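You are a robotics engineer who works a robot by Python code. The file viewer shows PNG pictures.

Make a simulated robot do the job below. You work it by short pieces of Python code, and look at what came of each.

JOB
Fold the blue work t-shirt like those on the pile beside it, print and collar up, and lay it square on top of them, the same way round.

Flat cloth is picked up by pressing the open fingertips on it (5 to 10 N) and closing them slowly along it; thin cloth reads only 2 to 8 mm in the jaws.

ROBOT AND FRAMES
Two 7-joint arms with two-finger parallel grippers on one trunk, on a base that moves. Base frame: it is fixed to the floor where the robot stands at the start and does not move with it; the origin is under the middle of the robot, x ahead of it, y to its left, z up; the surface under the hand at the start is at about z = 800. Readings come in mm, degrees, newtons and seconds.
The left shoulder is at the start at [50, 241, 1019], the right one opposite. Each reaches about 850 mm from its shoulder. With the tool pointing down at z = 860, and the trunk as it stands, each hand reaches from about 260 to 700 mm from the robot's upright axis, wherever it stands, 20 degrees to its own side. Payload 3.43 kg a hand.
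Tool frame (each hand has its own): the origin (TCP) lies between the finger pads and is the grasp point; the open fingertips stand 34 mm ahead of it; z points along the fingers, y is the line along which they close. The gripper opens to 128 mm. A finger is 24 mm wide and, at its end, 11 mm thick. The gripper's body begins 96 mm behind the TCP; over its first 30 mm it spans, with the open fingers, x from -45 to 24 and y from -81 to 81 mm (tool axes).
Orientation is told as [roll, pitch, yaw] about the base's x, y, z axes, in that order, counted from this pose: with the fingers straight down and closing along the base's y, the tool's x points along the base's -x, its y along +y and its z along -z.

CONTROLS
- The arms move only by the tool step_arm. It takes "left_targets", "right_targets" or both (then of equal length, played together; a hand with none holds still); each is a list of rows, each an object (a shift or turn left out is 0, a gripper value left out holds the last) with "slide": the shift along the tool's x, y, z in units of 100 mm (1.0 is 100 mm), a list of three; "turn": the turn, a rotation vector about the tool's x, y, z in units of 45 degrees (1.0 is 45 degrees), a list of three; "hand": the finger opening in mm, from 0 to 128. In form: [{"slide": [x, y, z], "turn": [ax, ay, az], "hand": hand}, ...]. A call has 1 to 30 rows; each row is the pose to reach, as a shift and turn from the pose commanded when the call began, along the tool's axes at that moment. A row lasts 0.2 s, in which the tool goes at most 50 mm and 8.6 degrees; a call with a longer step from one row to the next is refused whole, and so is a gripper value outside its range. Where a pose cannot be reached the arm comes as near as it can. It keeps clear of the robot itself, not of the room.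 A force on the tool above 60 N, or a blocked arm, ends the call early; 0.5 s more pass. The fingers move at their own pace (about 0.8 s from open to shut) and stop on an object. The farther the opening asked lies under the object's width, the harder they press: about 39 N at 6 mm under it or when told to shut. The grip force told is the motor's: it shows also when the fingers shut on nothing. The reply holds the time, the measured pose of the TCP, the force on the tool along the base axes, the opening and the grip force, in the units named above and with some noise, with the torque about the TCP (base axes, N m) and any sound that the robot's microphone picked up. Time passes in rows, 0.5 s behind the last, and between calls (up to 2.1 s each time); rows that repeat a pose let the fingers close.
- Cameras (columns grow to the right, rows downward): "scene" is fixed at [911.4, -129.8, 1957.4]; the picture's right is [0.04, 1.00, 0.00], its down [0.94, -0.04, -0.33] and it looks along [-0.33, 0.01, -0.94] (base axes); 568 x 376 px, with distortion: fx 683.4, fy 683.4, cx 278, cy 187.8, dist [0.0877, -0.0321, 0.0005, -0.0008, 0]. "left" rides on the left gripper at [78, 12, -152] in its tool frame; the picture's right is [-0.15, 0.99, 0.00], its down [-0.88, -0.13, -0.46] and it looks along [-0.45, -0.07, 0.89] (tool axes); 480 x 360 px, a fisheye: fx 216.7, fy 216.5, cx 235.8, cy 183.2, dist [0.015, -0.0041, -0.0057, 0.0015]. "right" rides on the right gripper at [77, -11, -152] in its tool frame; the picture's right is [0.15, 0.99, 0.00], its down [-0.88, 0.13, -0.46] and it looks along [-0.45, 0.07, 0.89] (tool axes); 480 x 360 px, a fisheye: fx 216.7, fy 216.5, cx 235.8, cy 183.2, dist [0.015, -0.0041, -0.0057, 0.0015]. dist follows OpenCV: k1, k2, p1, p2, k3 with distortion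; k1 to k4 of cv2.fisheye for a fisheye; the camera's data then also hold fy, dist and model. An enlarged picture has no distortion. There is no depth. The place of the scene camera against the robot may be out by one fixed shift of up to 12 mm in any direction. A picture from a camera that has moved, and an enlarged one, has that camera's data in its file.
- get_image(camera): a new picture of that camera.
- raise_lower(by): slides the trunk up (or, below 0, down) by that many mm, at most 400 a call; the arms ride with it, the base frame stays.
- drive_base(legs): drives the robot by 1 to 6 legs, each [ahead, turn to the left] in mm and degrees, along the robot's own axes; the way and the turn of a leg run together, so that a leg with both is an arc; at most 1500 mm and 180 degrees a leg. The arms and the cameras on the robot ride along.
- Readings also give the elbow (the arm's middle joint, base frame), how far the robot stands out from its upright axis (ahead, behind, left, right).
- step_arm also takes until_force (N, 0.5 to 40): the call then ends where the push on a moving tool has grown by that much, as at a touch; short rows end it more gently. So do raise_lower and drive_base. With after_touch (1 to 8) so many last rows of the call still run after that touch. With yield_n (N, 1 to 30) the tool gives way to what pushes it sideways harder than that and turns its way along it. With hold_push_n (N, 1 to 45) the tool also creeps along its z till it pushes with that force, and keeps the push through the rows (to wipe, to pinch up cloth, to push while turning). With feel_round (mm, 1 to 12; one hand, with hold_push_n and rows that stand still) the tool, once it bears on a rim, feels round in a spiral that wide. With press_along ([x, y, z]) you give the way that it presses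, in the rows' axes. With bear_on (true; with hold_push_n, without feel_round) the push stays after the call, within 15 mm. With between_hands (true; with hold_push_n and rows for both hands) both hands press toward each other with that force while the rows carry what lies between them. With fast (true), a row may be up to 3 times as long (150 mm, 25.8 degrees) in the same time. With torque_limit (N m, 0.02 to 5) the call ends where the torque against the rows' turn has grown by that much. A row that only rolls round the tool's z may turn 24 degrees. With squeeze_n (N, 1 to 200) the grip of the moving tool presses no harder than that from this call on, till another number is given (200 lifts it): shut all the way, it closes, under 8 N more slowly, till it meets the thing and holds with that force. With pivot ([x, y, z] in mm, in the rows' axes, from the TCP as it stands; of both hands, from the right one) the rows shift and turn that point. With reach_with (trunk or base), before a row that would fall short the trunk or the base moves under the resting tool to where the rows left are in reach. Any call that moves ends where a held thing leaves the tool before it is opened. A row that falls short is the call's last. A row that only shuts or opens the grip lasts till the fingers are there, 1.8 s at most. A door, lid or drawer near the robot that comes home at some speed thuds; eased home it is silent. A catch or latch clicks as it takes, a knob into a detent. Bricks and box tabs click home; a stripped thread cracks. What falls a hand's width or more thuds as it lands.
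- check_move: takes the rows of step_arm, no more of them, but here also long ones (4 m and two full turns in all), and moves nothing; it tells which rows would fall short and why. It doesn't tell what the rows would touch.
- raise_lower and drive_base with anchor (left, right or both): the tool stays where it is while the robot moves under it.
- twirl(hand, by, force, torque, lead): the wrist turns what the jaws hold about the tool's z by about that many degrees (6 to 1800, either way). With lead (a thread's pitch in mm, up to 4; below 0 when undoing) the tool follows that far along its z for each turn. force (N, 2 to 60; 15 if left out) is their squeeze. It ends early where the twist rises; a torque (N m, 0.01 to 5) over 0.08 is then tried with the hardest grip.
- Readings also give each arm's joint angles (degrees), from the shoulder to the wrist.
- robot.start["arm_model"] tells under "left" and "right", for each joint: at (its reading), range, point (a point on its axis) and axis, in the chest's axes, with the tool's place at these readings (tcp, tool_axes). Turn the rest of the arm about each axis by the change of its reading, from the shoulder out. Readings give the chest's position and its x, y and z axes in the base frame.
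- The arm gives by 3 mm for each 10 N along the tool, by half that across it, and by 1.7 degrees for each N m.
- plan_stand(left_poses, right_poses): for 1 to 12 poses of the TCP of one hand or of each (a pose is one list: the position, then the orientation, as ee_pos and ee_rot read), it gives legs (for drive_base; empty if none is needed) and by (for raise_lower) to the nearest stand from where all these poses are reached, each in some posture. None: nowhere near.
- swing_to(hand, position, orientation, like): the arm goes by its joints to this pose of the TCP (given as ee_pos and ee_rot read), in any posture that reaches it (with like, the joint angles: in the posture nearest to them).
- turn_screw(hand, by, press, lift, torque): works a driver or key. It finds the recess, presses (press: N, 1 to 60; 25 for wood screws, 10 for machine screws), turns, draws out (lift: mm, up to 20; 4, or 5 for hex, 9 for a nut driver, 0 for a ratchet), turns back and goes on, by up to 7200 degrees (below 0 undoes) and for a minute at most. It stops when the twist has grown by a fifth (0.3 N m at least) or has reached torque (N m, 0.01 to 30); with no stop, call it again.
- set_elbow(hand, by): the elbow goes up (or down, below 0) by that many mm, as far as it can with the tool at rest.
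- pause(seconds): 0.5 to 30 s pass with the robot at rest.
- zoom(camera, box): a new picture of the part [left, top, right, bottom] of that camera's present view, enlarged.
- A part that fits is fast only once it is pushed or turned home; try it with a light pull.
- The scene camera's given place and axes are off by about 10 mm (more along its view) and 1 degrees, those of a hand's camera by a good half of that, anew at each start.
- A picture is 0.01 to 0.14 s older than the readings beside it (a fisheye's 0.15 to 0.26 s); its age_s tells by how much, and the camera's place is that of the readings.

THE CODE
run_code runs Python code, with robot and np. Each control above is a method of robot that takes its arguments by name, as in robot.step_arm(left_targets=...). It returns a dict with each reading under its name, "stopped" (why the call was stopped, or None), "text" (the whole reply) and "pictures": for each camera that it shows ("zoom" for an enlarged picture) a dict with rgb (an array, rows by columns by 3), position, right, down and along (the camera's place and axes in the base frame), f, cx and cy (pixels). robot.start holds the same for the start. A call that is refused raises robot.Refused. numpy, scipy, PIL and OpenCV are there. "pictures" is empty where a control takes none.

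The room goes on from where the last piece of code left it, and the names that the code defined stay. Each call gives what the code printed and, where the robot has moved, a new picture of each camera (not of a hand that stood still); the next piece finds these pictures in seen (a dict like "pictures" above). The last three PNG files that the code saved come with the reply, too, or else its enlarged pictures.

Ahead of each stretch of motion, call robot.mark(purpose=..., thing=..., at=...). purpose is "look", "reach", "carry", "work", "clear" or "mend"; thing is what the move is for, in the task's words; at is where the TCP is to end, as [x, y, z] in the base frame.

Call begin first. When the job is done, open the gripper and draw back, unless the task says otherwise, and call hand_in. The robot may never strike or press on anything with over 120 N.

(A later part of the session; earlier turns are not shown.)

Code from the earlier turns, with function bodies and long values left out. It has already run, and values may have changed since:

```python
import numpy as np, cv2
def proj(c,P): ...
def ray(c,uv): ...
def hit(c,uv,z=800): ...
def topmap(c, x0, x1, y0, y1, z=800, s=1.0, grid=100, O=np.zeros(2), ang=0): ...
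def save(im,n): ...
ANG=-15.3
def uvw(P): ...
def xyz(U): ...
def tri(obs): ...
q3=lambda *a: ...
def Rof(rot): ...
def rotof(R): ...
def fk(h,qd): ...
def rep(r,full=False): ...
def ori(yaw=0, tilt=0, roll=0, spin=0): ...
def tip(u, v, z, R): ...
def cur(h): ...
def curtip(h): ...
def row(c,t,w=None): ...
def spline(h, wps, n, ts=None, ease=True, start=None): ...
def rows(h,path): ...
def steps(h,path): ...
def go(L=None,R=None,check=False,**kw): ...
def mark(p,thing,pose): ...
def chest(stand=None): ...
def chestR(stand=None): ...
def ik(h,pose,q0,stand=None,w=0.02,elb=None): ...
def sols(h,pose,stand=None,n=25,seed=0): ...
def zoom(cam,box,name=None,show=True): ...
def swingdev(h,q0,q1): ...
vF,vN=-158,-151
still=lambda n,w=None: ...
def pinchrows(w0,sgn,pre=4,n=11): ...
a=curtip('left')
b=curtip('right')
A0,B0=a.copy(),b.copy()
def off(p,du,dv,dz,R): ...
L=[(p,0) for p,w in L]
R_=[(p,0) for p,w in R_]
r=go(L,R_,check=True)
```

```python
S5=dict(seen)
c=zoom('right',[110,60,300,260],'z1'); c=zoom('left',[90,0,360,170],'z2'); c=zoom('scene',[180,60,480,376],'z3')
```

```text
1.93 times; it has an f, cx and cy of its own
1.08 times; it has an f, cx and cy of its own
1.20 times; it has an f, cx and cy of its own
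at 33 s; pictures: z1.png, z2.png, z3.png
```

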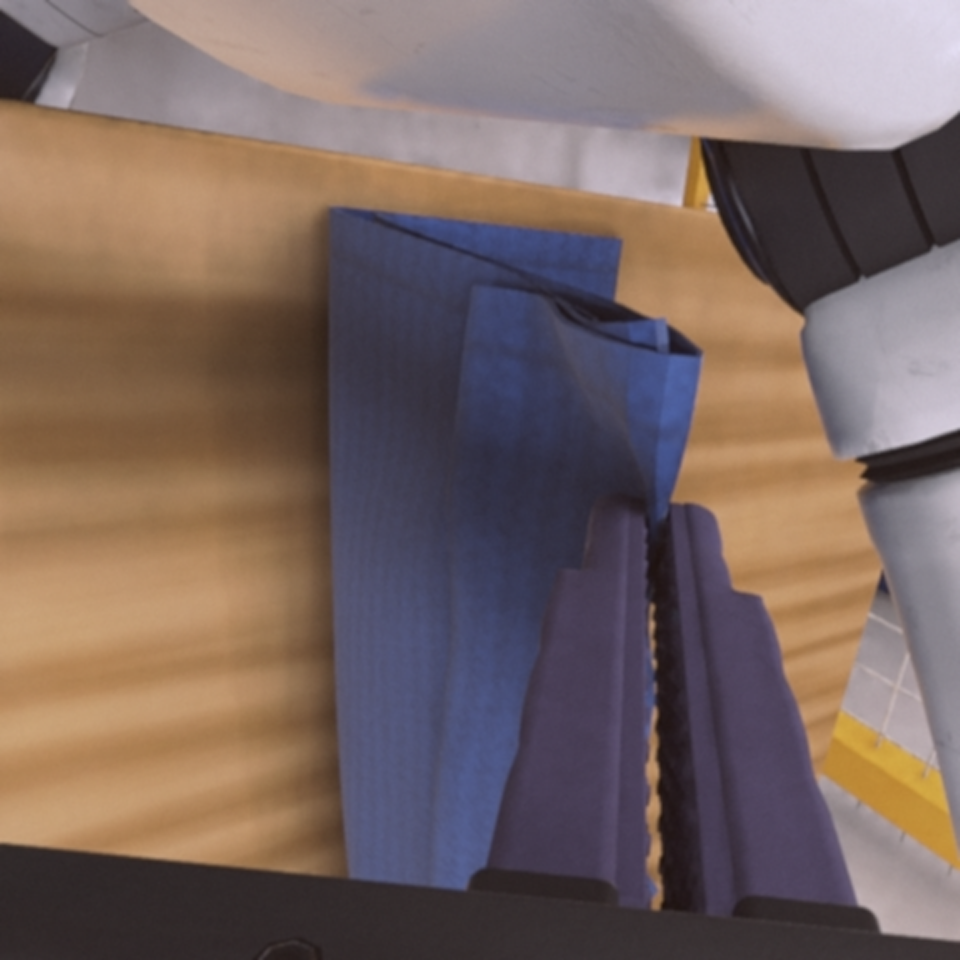

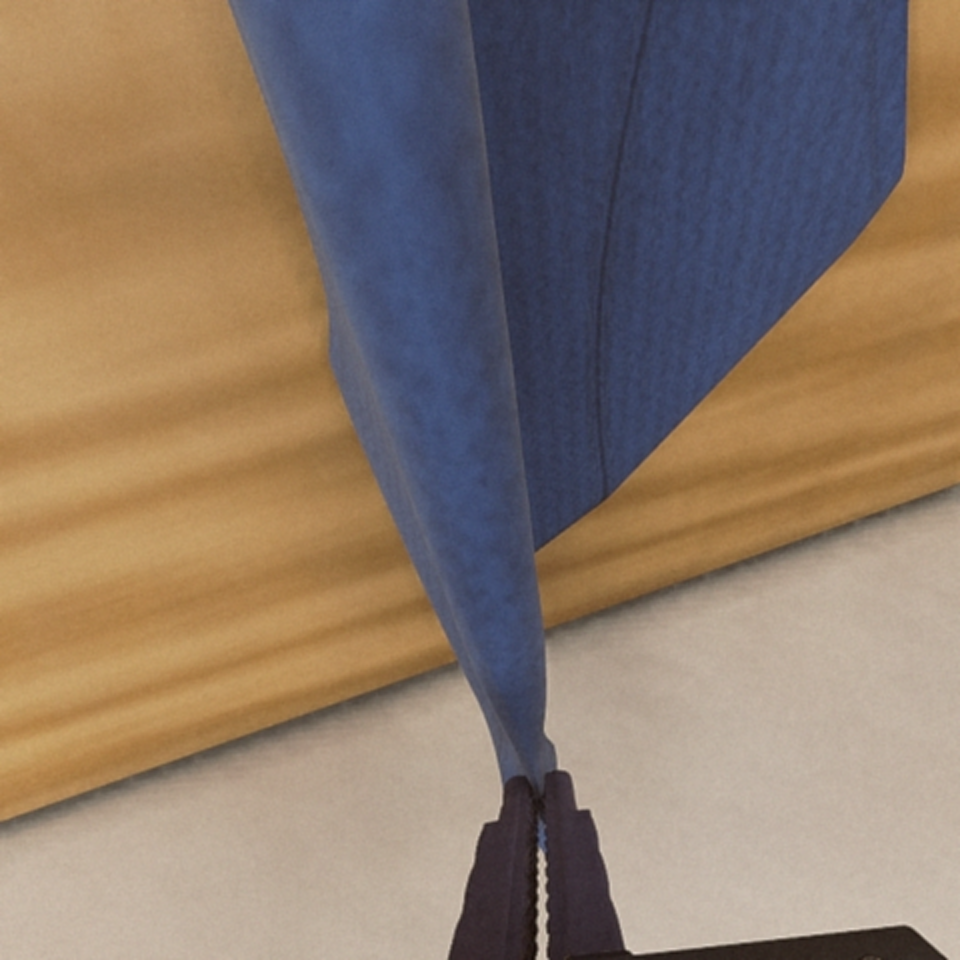

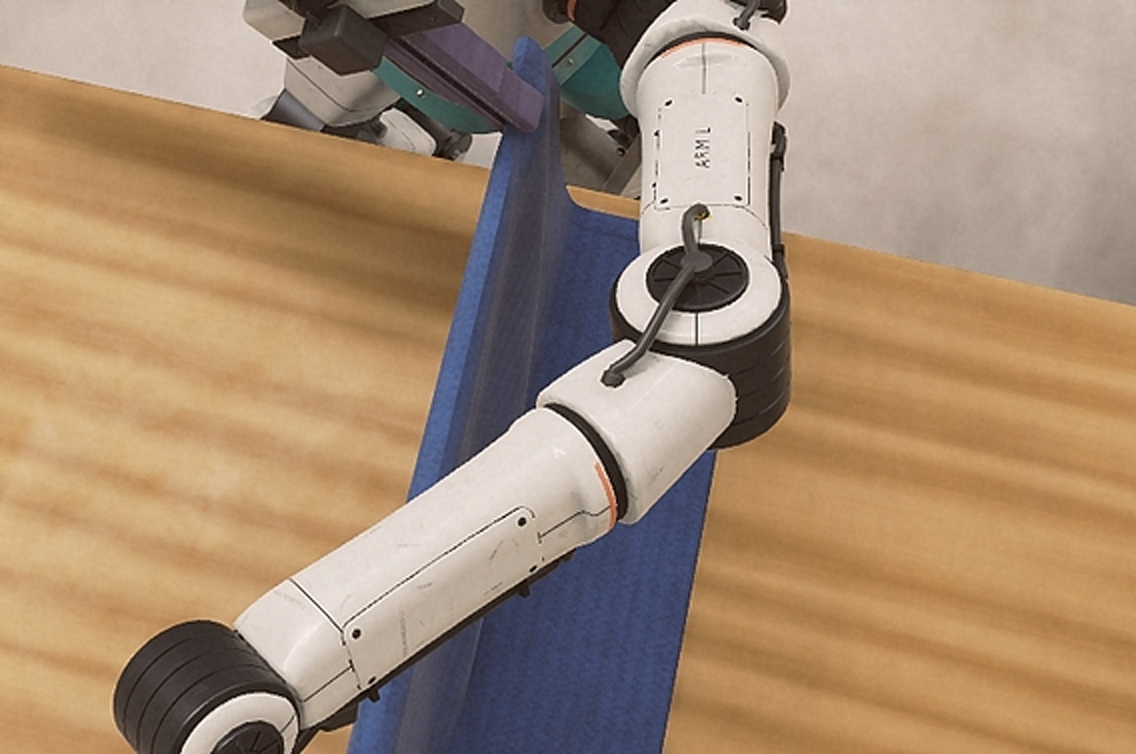

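```python
a,b=A0,B0
wp=[(176,198,1.0),(106,102,.8),(56,50,.55),(10,18,.35),(-10,7,.3)]
L=spline('left',[(off(a,2,dv,dz,ori(0,38,12*max(0,(k-.35)/.65))),0) for dv,dz,k in wp],19)
R_=spline('right',[(off(b,-2,dv,dz,ori(0,0,40*k)),0) for dv,dz,k in wp],19)
L=[(p,0) for p,w in L]; R_=[(p,0) for p,w in R_]
r=go(L,R_,check=True)
if r['text'].startswith('every'):
    mark('work',"blue work t-shirt, fold the right side under",R_[-1][0]); go(L,R_)
print(curtip('left'),curtip('right'))
```

```text
L step (np.float64(20.1), np.float64(1.4))
R step (np.float64(20.1), np.float64(3.0))
every row is in reach
L step (np.float64(20.1), np.float64(1.4))
R step (np.float64(20.1), np.float64(3.0))
t 37.1 stopped: None
  left uvw [1021.1 -142.7  843.7] rot [0.3, -38.3, -15.4] F [-3.5, 1.0, 1.8] w 4.9 6.1 q [102.4, 20.3, -121.0, 45.9, -97.4, 59.0, -116.0] elb [ 676.   77. 1072.]
  right uvw [ 478.2 -142.3  843.8] rot [11.9, 0.1, -15.2] F [1.3, -1.2, 0.3] w 4.2 6.5 q [99.4, 14.0, -87.6, 114.8, -75.5, 79.3, -110.8] elb [ 356. -465. 1069.]
  base [210.5 -27.4] -31.3 chest z 1018.4
  >> ["left joints allow a turn about the tool's z of: [50.0, -290.0]", "right joints allow a turn about the tool's z of: [350.0, -60.0]"]
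[1042.1 -142.6  817. ] [ 478.1 -135.3  810.5]
at 37 s; pictures: scene, right, left
```

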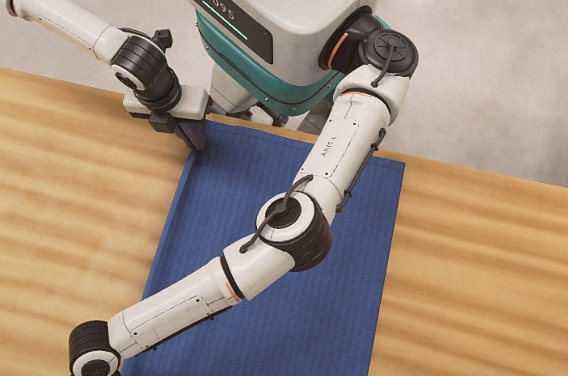

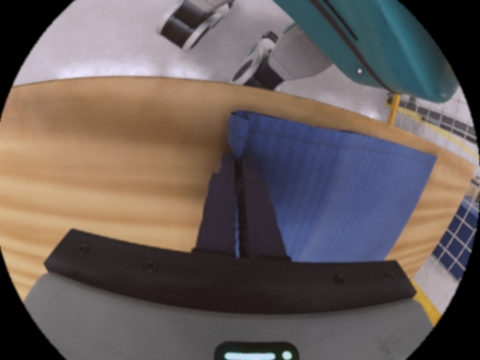

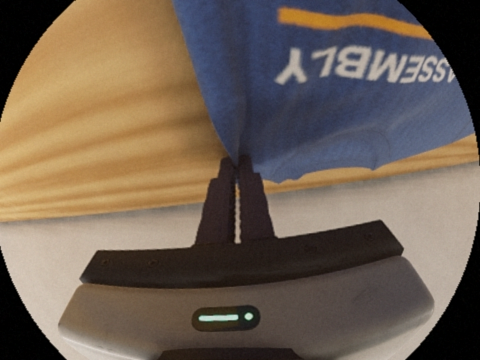

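```python
a=curtip('left'); b=curtip('right')
def rel(p,sgn,Rf):
    seq=[(-4,1,14),(-12,2,26),(-22,4,38),(-30,9,46),(-36,20,52),(-39,40,56),(-40,65,60),(-40,90,60),(-40,105,60)]
    return [(off(p,-dz*0.1 if p[0]>900 else 0,sgn*dv,dz,Rf(min(1,dz/80))),w) for dv,dz,w in seq]
L=rel(a,1,lambda k:ori(0,38)); R_=rel(b,1,lambda k:ori(0,0,12*(1-k)))
mark('clear',"blue work t-shirt",R_[-1][0]); go(L,R_)
```

```text
L step (np.float64(25.1), np.float64(0.4))
R step (np.float64(25.2), np.float64(3.8))
t 39.4 stopped: None
  left uvw [1011.8 -183.   949.1] rot [-0.2, -37.7, -15.1] F [-1.5, -1.0, -0.3] w 60.0 0.0 q [106.7, 8.8, -115.1, 26.3, -91.1, 69.6, -129.6] elb [ 648.   21. 1099.]
  right uvw [ 477.2 -175.9  948.8] rot [0.2, -0.2, -15.1] F [-0.1, -2.6, -0.2] w 60.0 0.1 q [113.6, 11.6, -80.7, 106.9, -63.7, 95.7, -112.9] elb [ 345. -444. 1145.]
  base [210.5 -27.4] -31.3 chest z 1018.5
  >> ["left joints allow a turn about the tool's z of: [40.0, -300.0]", "right joints allow a turn about the tool's z of: [290.0, -60.0]"]
at 39 s; pictures: scene, right, left
```

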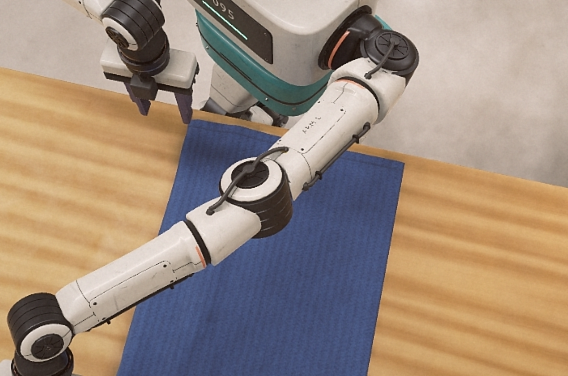

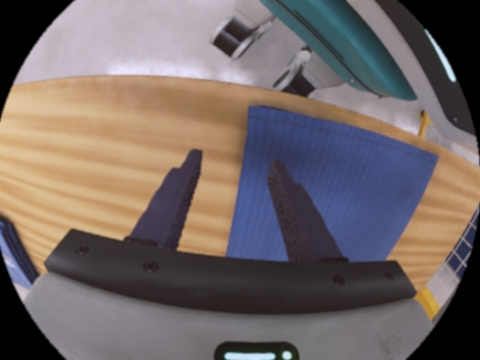

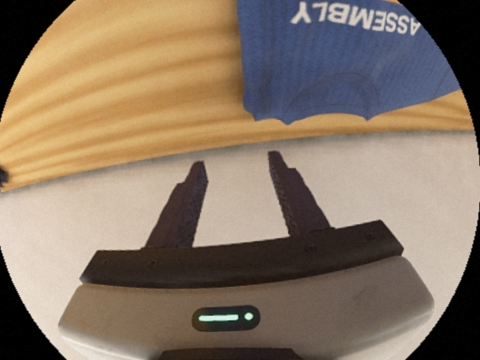

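```python
S6=dict(seen)
c1=zoom('left',[215,0,440,135],'z1',False); c2=zoom('right',[220,85,440,262],'z2')
save(np.hstack([topmap(S6['scene'],380,1180,-250,400,s=1.2,ang=ANG,grid=50),topmap(S6['right'],380,1180,-250,400,s=1.2,ang=ANG,grid=50)]),'t1.png')
save(topmap(c1,850,1200,-250,400,s=2.4,ang=ANG,grid=50,z=803),'t2.png')
```

```text
0.98 times; it has an f, cx and cy of its own
1.38 times; it has an f, cx and cy of its own
at 39 s; pictures: z2.png, t1.png, t2.png
```

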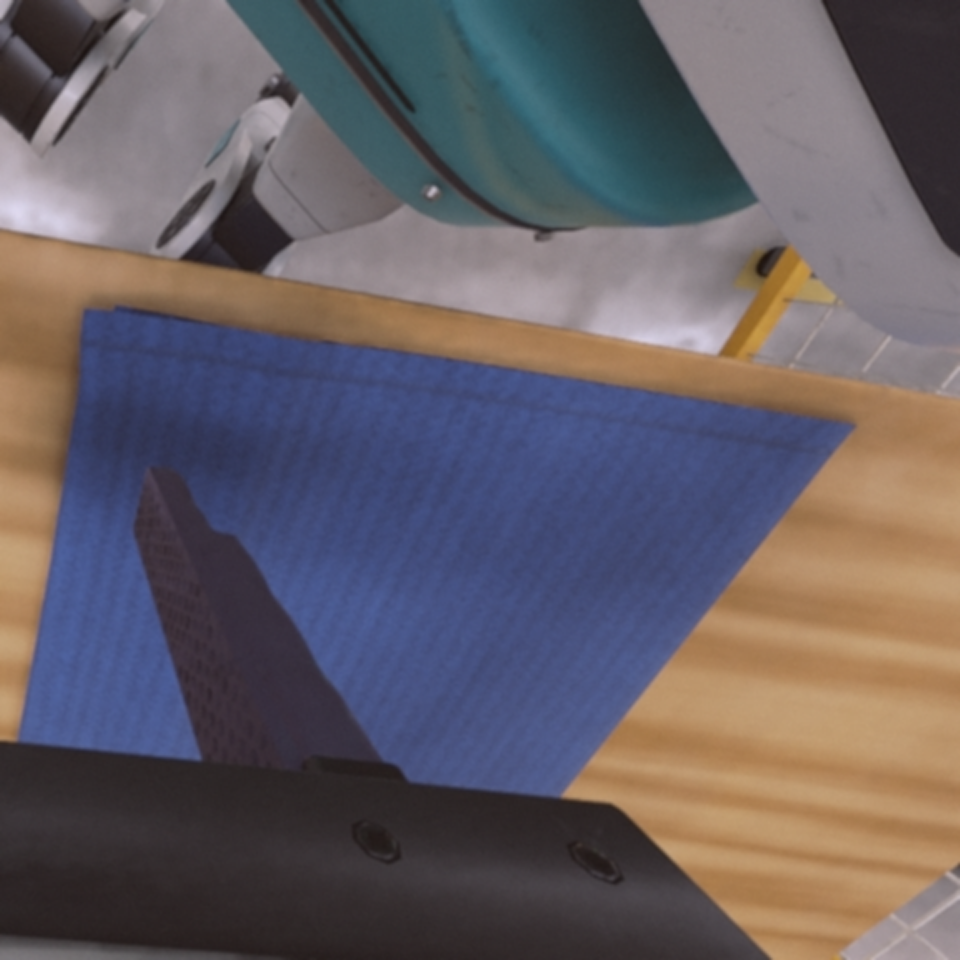

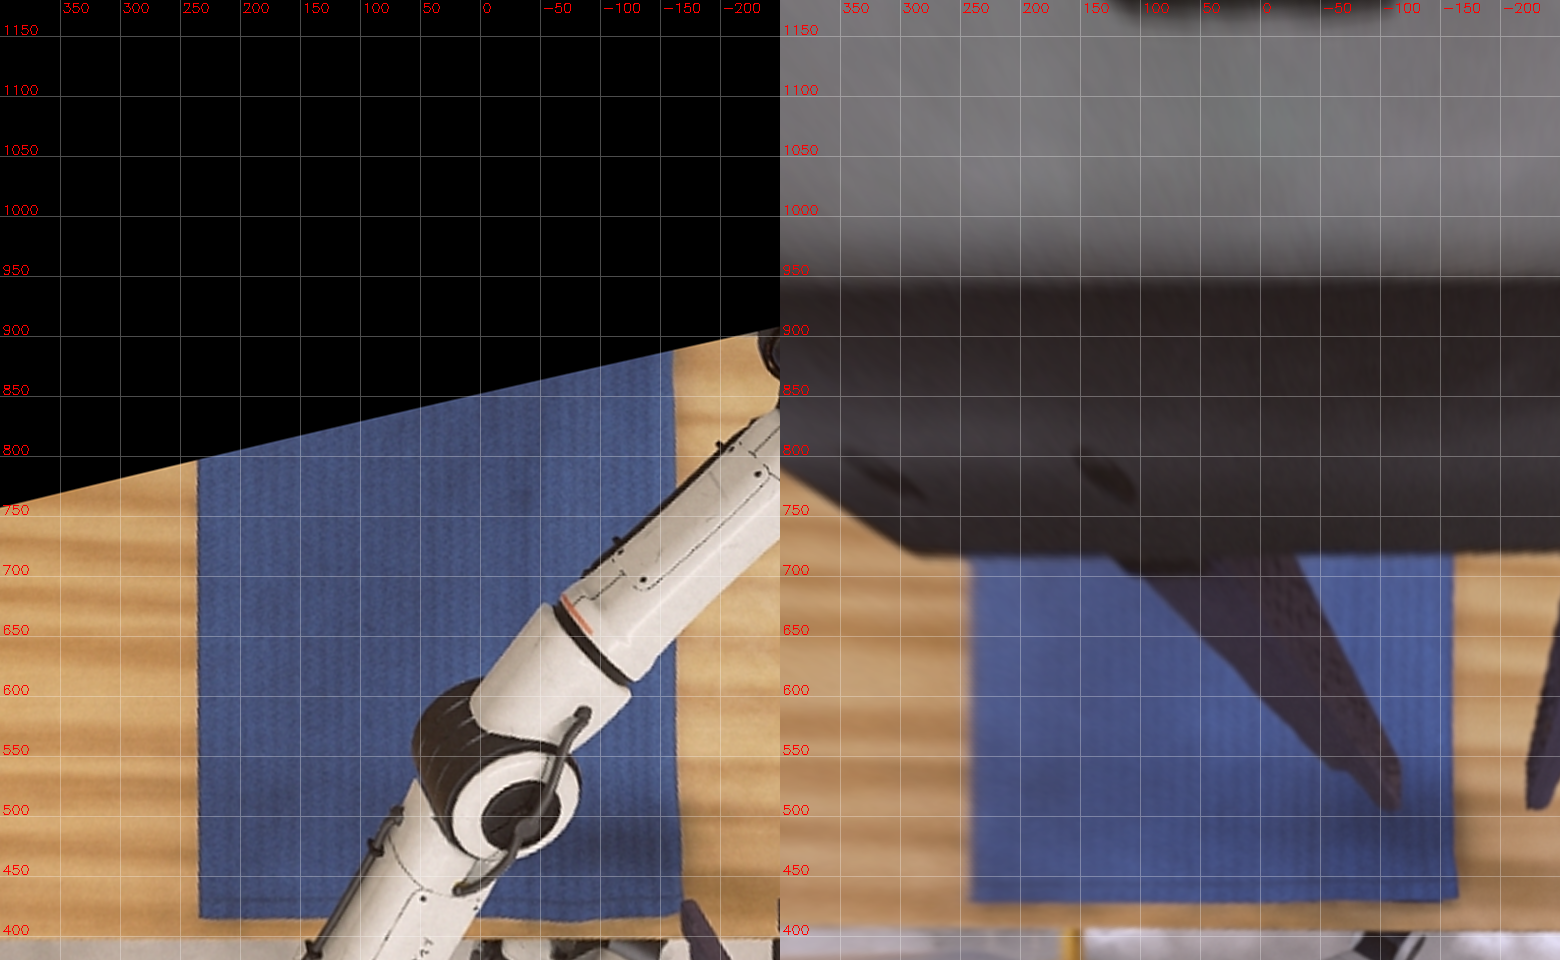

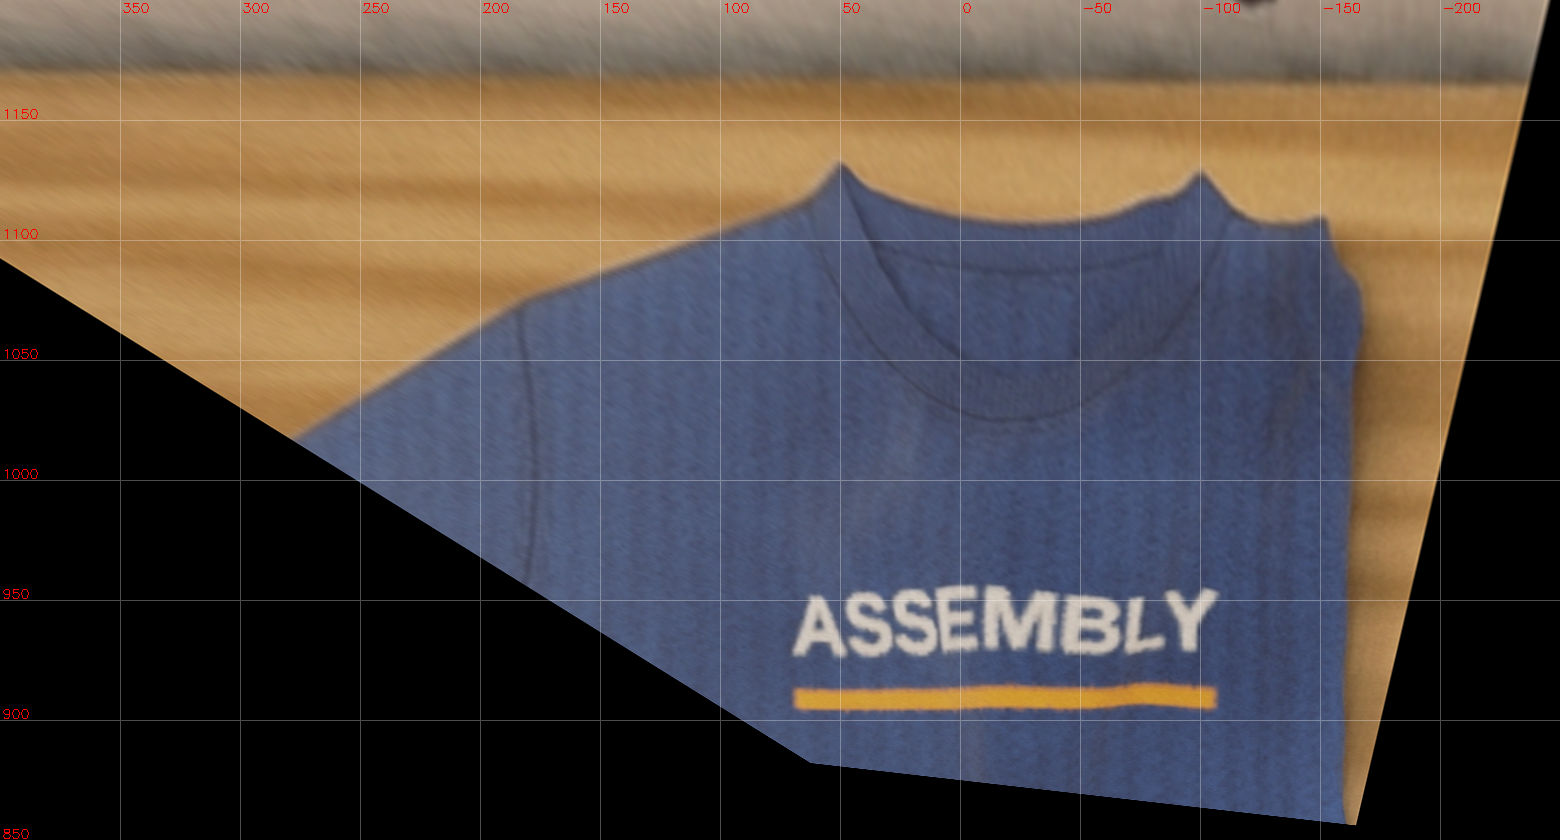

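```python
mark('reach',"blue work t-shirt, left fold line",tip(466,140,915,ori()))
r=rep(robot.drive_base(legs=[[0,63]]))
print(curtip('left'),curtip('right'))
```

```text
t 42.6 stopped: None
  left uvw [724.  604.5 949.6] rot [-0.2, -37.8, 46.8] F [-0.7, -1.4, 0.0] w 60.0 0.0 q [106.7, 8.7, -115.0, 26.1, -91.1, 69.6, -129.7] elb [ 373.  380. 1099.]
  right uvw [464.8 136.8 948.9] rot [0.2, -0.2, 46.7] F [1.4, -2.6, 0.4] w 60.0 0.2 q [113.6, 11.5, -80.6, 106.9, -63.7, 95.7, -112.8] elb [ 640. -106. 1145.]
  base [210.5 -31.5] 30.8 chest z 1018.5
[733.8 622.8 922.7] [464.7 137.  914.9]
at 43 s; pictures: scene, right, left
```

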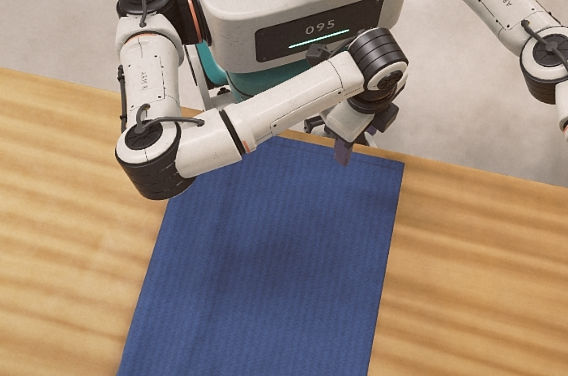

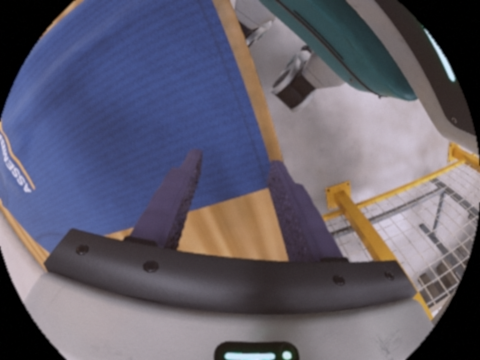

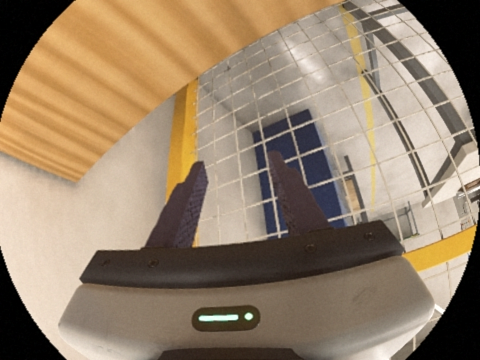

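```python
vF,vN=119,121
pR=tip(1028,vF,822,ori(0,39)); pL=tip(480,vN,814,ori(0,0))
R_=spline('right',[(tip(760,128,925,ori(28,22)),60),(tip(985,121,880,ori(4,38)),60),(pR,60)],20)
L=spline('left',[(tip(590,390,925,ori(32,18)),60),(tip(490,165,875,ori(4,2)),60),(pL,60)],20)
r=go(L,R_,check=True)
if r['text'].startswith('every'):
    mark('reach',"blue work t-shirt, left fold line",pR); go(L,R_)
    S7={k:robot.get_image(camera=k)['pictures'][k] for k in ('left','right')}
    save(np.hstack([topmap(S7['left'],380,700,-200,300,s=1.8,ang=ANG,grid=50,z=803),topmap(S7['right'],880,1200,-200,300,s=1.8,ang=ANG,grid=50,z=803)]),'t1.png')
print(curtip('left'),curtip('right'))
```

```text
L step (np.float64(39.3), np.float64(5.5))
R step (np.float64(38.3), np.float64(5.4))
every row is in reach
L step (np.float64(39.3), np.float64(5.5))
R step (np.float64(38.3), np.float64(5.4))
t 47.0 stopped: None
  left uvw [479.3 121.  848.1] rot [0.2, -0.3, -15.1] F [0.5, -0.5, 1.5] w 60.0 0.1 q [118.1, 11.4, -102.0, 114.5, -66.9, 74.1, -113.5] elb [ 344.  378. 1159.]
  right uvw [1006.6  119.   848.8] rot [-0.2, -38.8, -15.0] F [-0.1, -0.4, 1.2] w 60.0 0.2 q [95.0, 16.0, -100.5, 41.0, -113.8, 67.0, -117.6] elb [ 670. -115. 1041.]
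  base [210.4 -31.4] 30.9 chest z 1017.8
  >> ["left joints allow a turn about the tool's z of: [60.0, -290.0]", "right joints allow a turn about the tool's z of: [300.0, -50.0]"]
[479.4 121.1 814.1] [1027.9  119.   822.3]
at 47 s; pictures: scene, right, left, t1.png
```

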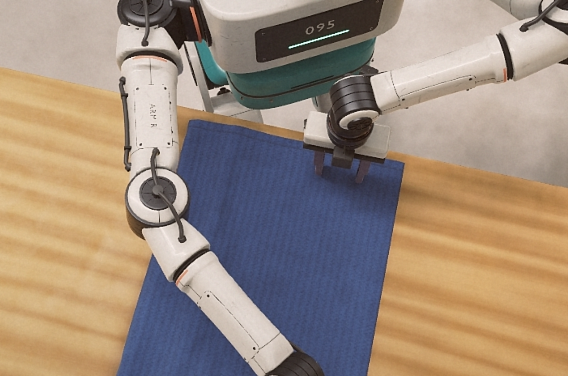

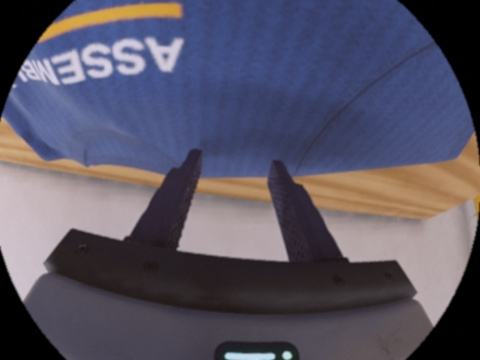

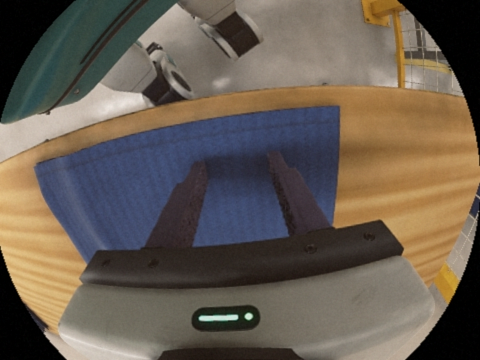

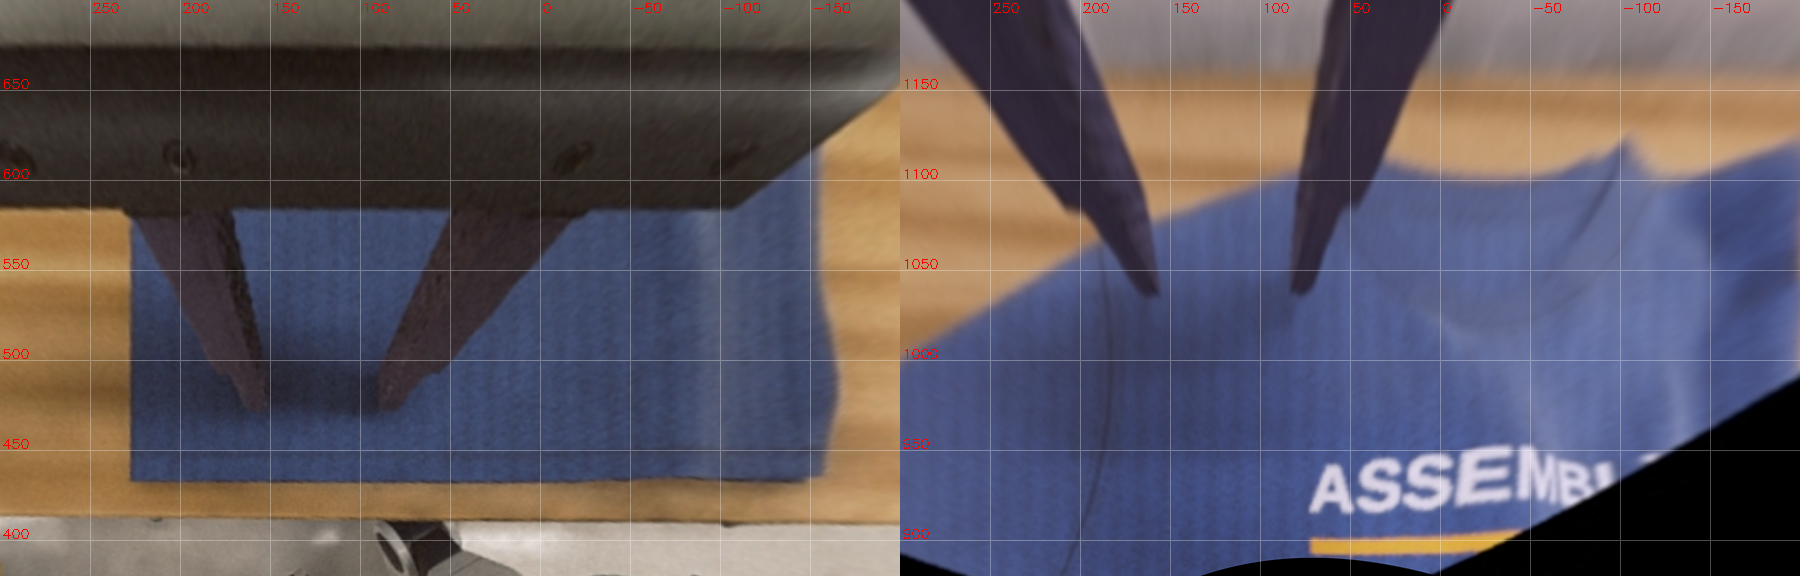

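```python
mark('work',"blue work t-shirt, pinch the left fold line",tip(480,vN-27,803,ori()))
go(spline('left',[(tip(480,vN,804,ori()),60)],3),spline('right',[(tip(1034,vF,811,ori(0,39)),60)],3))
r=rep(robot.step_arm(left_targets=pinchrows(60,-1,pre=6),right_targets=pinchrows(60,-1,pre=6),hold_push_n=8.5))
print(curtip('left'),curtip('right'))
```

```text
L step (np.float64(4.2), np.float64(0.2))
R step (np.float64(5.3), np.float64(0.1))
t 48.1 stopped: None
  left uvw [479.9 121.  838.3] rot [0.0, 0.2, -15.6] F [0.2, 0.0, 1.4] w 60.0 0.0 q [116.9, 11.1, -102.8, 114.4, -67.9, 73.4, -113.9] elb [ 348.  379. 1153.]
  right uvw [1012.8  119.5  837.2] rot [0.0, -39.3, -15.6] F [-0.2, -1.4, 0.7] w 60.0 0.0 q [93.6, 14.7, -100.8, 38.1, -114.3, 65.2, -117.7] elb [ 668. -108. 1033.]
  base [210.4 -31.4] 30.9 chest z 1017.8
  >> ["left joints allow a turn about the tool's z of: [60.0, -280.0]", "right joints allow a turn about the tool's z of: [300.0, -50.0]"]
t 56.9 stopped: None
  left uvw [480.   94.6 836.8] rot [0.0, 0.0, -15.3] F [0.5, 2.9, 10.2] w 6.5 15.2 q [116.4, 6.5, -101.5, 112.8, -68.0, 73.1, -110.4] elb [ 363.  360. 1152.]
  right uvw [1019.6   95.   835.2] rot [0.7, -39.6, -15.7] F [0.9, 1.8, 9.4] w 4.6 39.2 q [93.8, 20.0, -101.0, 43.8, -114.9, 64.1, -116.9] elb [ 677. -136. 1034.]
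  base [210.4 -31.4] 30.9 chest z 1017.8
  >> ["left joints allow a turn about the tool's z of: [60.0, -260.0]", "right joints allow a turn about the tool's z of: [300.0, -50.0]"]
[480.   94.6 802.8] [1041.2   95.3  809. ]
at 57 s; pictures: scene, right, left
```

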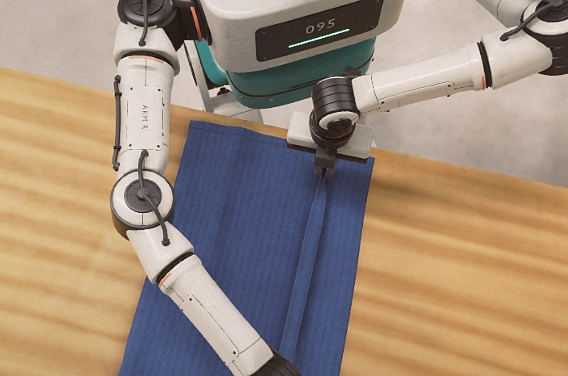

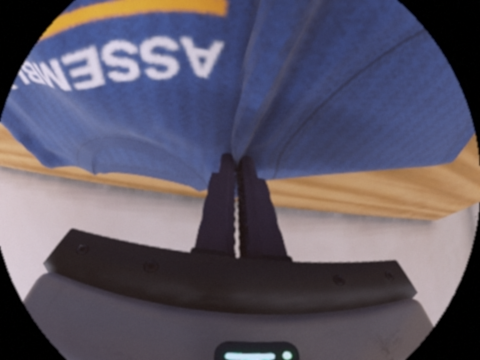

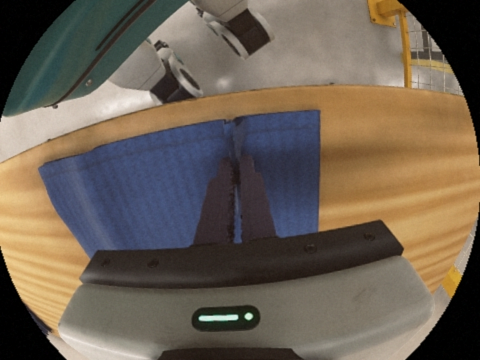

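```python
a=curtip('right'); b=curtip('left'); A0,B0=a.copy(),b.copy()
R_=spline('right',[(off(a,0,-12,28,ori(0,39)),0),(off(a,1,-92,112,ori(0,39,-6)),0),(off(a,2,-175,190,ori(0,39,-12)),0)],15)
L=spline('left',[(off(b,0,-12,28,ori(0,0,-3)),0),(off(b,-1,-92,112,ori(0,0,-20)),0),(off(b,-2,-175,190,ori(0,0,-36)),0)],15)
L=[(p,0) for p,w in L]; R_=[(p,0) for p,w in R_]
r=go(L,R_,check=True)
if r['text'].startswith('every'):
    mark('work',"blue work t-shirt, fold the left side under",R_[-1][0]); go(L,R_)
    c=zoom('left',[170,60,360,260],'z1'); c=zoom('right',[120,0,380,170],'z2'); c=zoom('scene',[90,60,390,376],'z3')
```

```text
L step (np.float64(20.7), np.float64(3.4))
R step (np.float64(22.0), np.float64(1.3))
every row is in reach
L step (np.float64(20.7), np.float64(3.4))
R step (np.float64(22.0), np.float64(1.3))
t 60.4 stopped: None
  left uvw [ 479.   -61.  1017.8] rot [-36.1, 0.2, -15.3] F [1.4, 1.0, 0.3] w 6.1 14.2 q [115.3, 4.9, -77.2, 101.6, -49.6, 64.4, -110.8] elb [ 367.  351. 1155.]
  right uvw [1024.2  -76.  1018.2] rot [-15.3, -37.2, -5.7] F [0.5, -0.2, -1.5] w 4.6 39.0 q [114.1, 37.0, -101.0, 54.0, -111.3, 84.3, -139.6] elb [ 668. -237. 1121.]
  base [210.4 -31.4] 30.9 chest z 1018.7
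  >> ["left joints allow a turn about the tool's z of: [70.0, -350.0]", "right joints allow a turn about the tool's z of: [320.0, -30.0]"]
1.93 times; it has an f, cx and cy of its own
1.14 times; it has an f, cx and cy of its own
1.20 times; it has an f, cx and cy of its own
at 61 s; pictures: scene, right, left, z1.png, z2.png, z3.png
```

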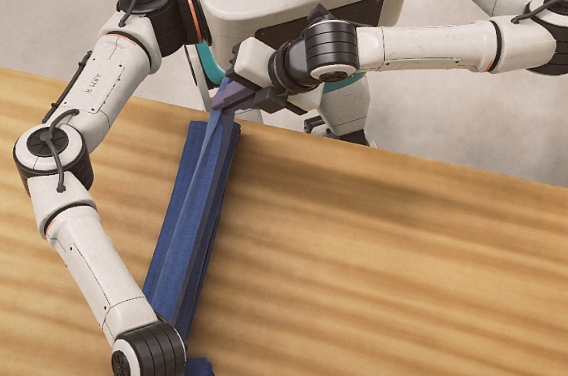

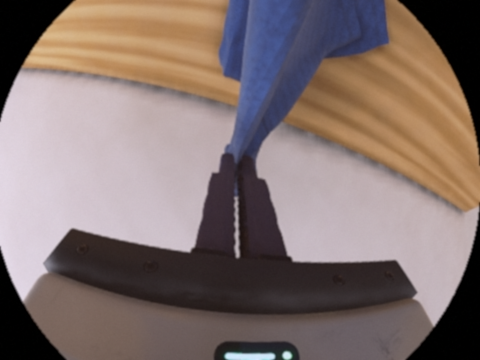

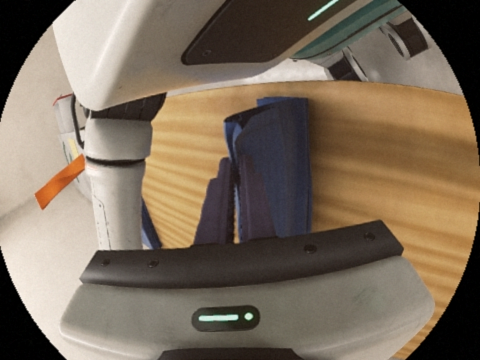

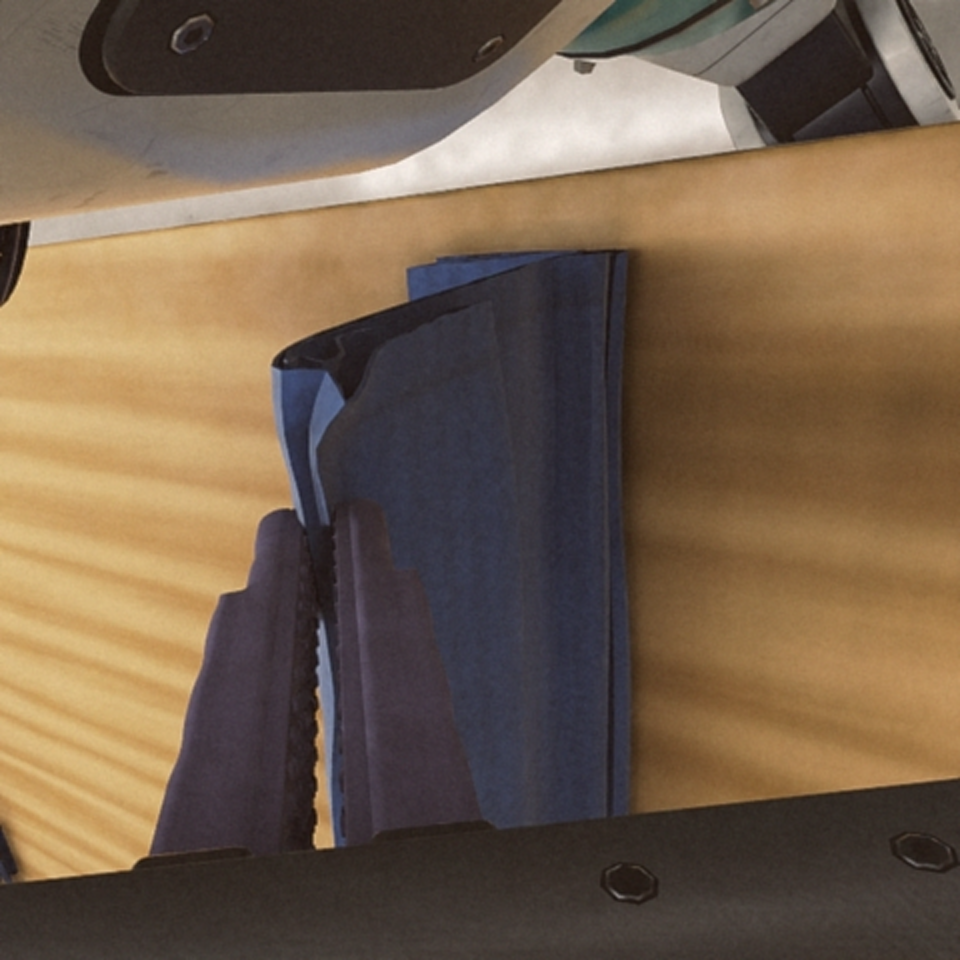

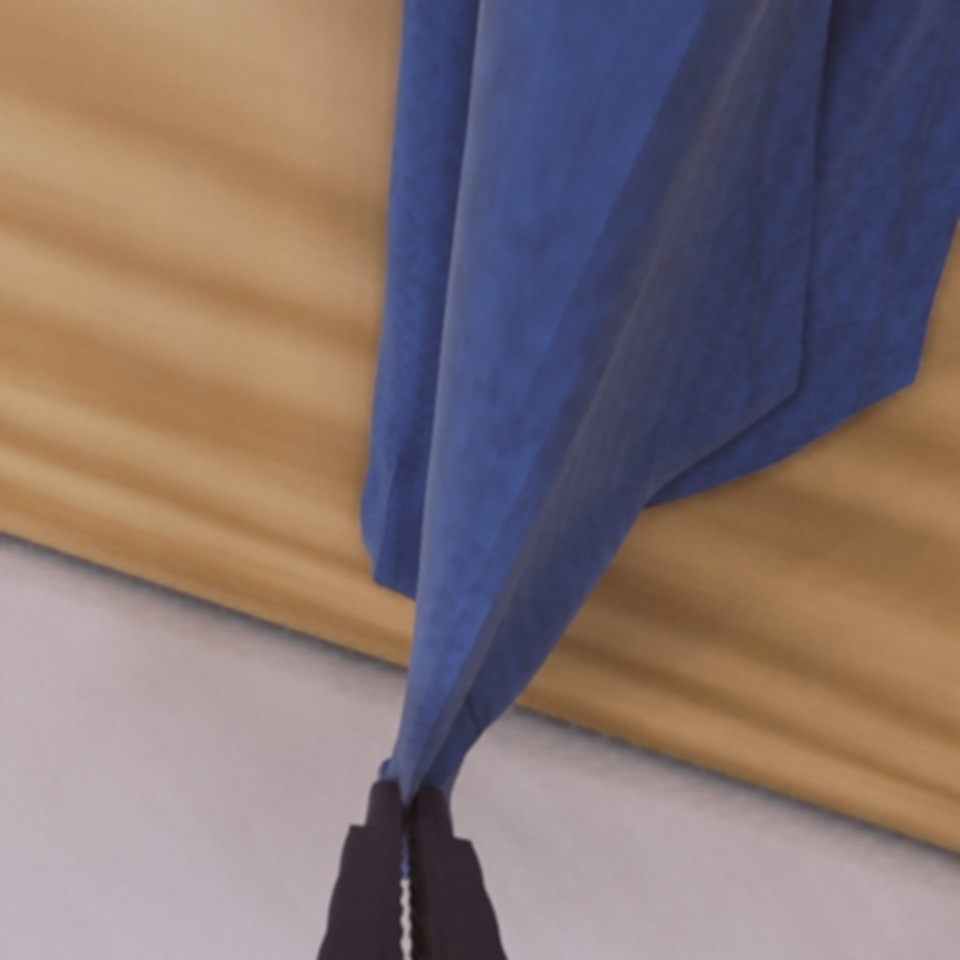

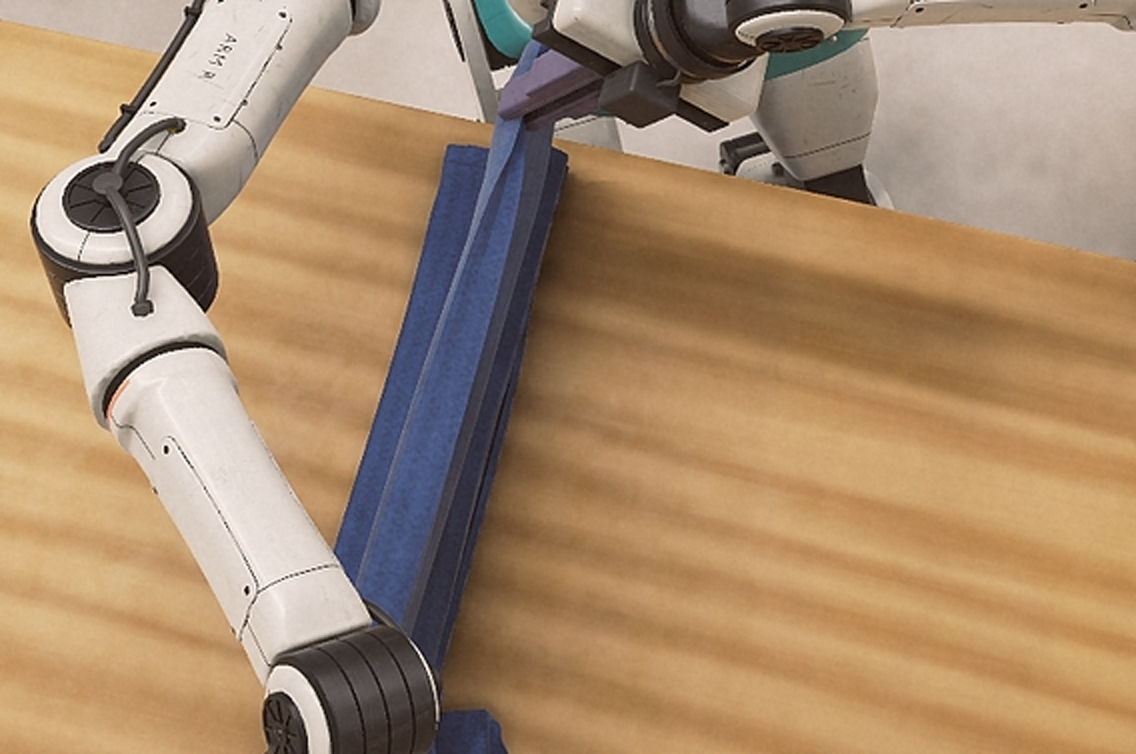

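```python
a,b=A0,B0
wp=[(-160,158,1.0),(-108,100,.8),(-56,50,.55),(-12,18,.38),(6,8,.33)]
R_=spline('right',[(off(a,2,dv,dz,ori(0,39,-12*max(0,(k-.38)/.62))),0) for dv,dz,k in wp],17)
L=spline('left',[(off(b,-2,dv,dz,ori(0,0,-36*k)),0) for dv,dz,k in wp],17)
L=[(p,0) for p,w in L]; R_=[(p,0) for p,w in R_]
r=go(L,R_,check=True)
if r['text'].startswith('every'):
    mark('work',"blue work t-shirt, fold the left side under",R_[-1][0]); go(L,R_)
print(curtip('left'),curtip('right'))
```

```text
L step (np.float64(18.1), np.float64(2.5))
R step (np.float64(18.7), np.float64(1.3))
every row is in reach
L step (np.float64(18.1), np.float64(2.5))
R step (np.float64(18.7), np.float64(1.3))
t 65.0 stopped: None
  left uvw [478.1 107.4 843.5] rot [-12.2, -0.2, -15.4] F [0.8, -1.6, 3.2] w 6.1 13.5 q [110.6, 18.7, -98.8, 116.7, -67.7, 68.7, -117.2] elb [ 332.  416. 1122.]
  right uvw [1022.7  100.9  842.6] rot [-0.8, -39.1, -15.2] F [-1.2, -1.6, -0.5] w 4.6 39.1 q [93.8, 16.6, -100.0, 38.1, -114.2, 65.3, -120.1] elb [ 672. -118. 1036.]
  base [210.5 -31.5] 30.9 chest z 1019.1
  >> ["left joints allow a turn about the tool's z of: [60.0, -360.0]", "right joints allow a turn about the tool's z of: [300.0, -50.0]"]
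[478.2 100.2 810.3] [1044.2  100.5  816.2]
at 65 s; pictures: scene, right, left
```

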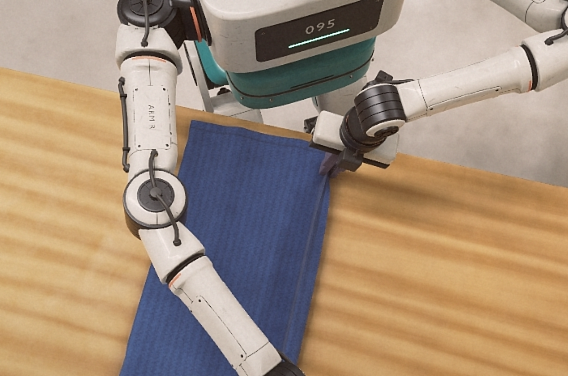

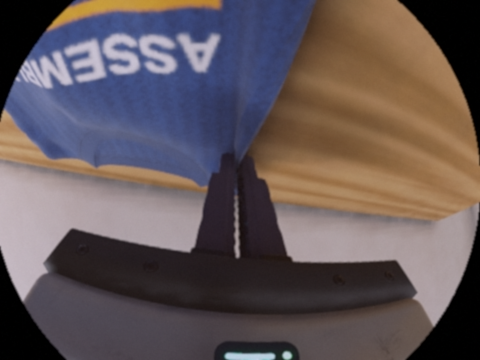

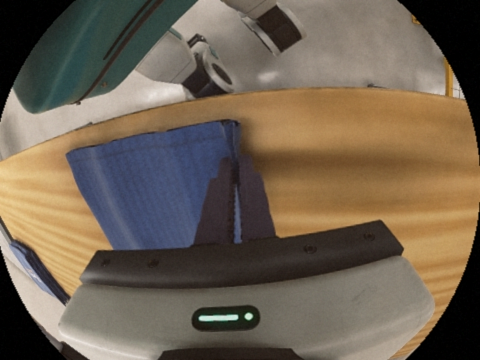

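```python
a=curtip('right'); b=curtip('left')
seq=[(-4,1,14),(-12,2,26),(-22,4,38),(-30,9,46),(-35,20,52),(-37,40,56),(-37,65,60),(-35,90,60),(-33,108,60)]
R_=[(off(a,-0.45*max(0,dz-9),-dv,dz,ori(0,39)),w) for dv,dz,w in seq]
L=[(off(b,0.3*max(0,dz-9),-dv,dz,ori(0,0,-12*(1-min(1,dz/80)))),w) for dv,dz,w in seq]
r=go(L,R_,check=True)
mark('clear',"blue work t-shirt",R_[-1][0]); go(L,R_)
S8={k:robot.get_image(camera=k)['pictures'][k] for k in ('left','right','scene')}
c1=zoom('right',[20,0,260,150],'z1',False)
save(np.hstack([topmap(S8['scene'],380,1180,-250,250,s=1.3,ang=ANG,grid=50,z=808),topmap(S8['left'],380,1180,-250,250,s=1.3,ang=ANG,grid=50,z=808)]),'t1.png')
save(topmap(c1,800,1200,-250,250,s=2.4,ang=ANG,grid=50,z=810),'t2.png')
```

```text
L step (np.float64(26.3), np.float64(3.8))
R step (np.float64(27.5), np.float64(0.7))
every row is in reach
L step (np.float64(26.3), np.float64(3.8))
R step (np.float64(27.5), np.float64(0.7))
t 67.5 stopped: None
  left uvw [508.1 133.  951.9] rot [0.1, 0.5, -15.3] F [-0.1, -1.4, 0.6] w 60.4 0.0 q [123.4, 12.0, -93.4, 100.4, -56.9, 88.4, -123.7] elb [ 329.  373. 1187.]
  right uvw [977.9 132.9 950.8] rot [0.4, -39.2, -15.3] F [1.5, -0.8, -1.0] w 60.4 0.1 q [104.4, 15.3, -97.6, 44.6, -111.4, 77.0, -118.6] elb [ 662. -115. 1092.]
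  base [210.4 -31.4] 30.9 chest z 1019.0
  >> ["left joints allow a turn about the tool's z of: [60.0, -340.0]", "right joints allow a turn about the tool's z of: [300.0, -50.0]"]
0.97 times; it has an f, cx and cy of its own
at 67 s; pictures: scene, right, left, t1.png, t2.png
```

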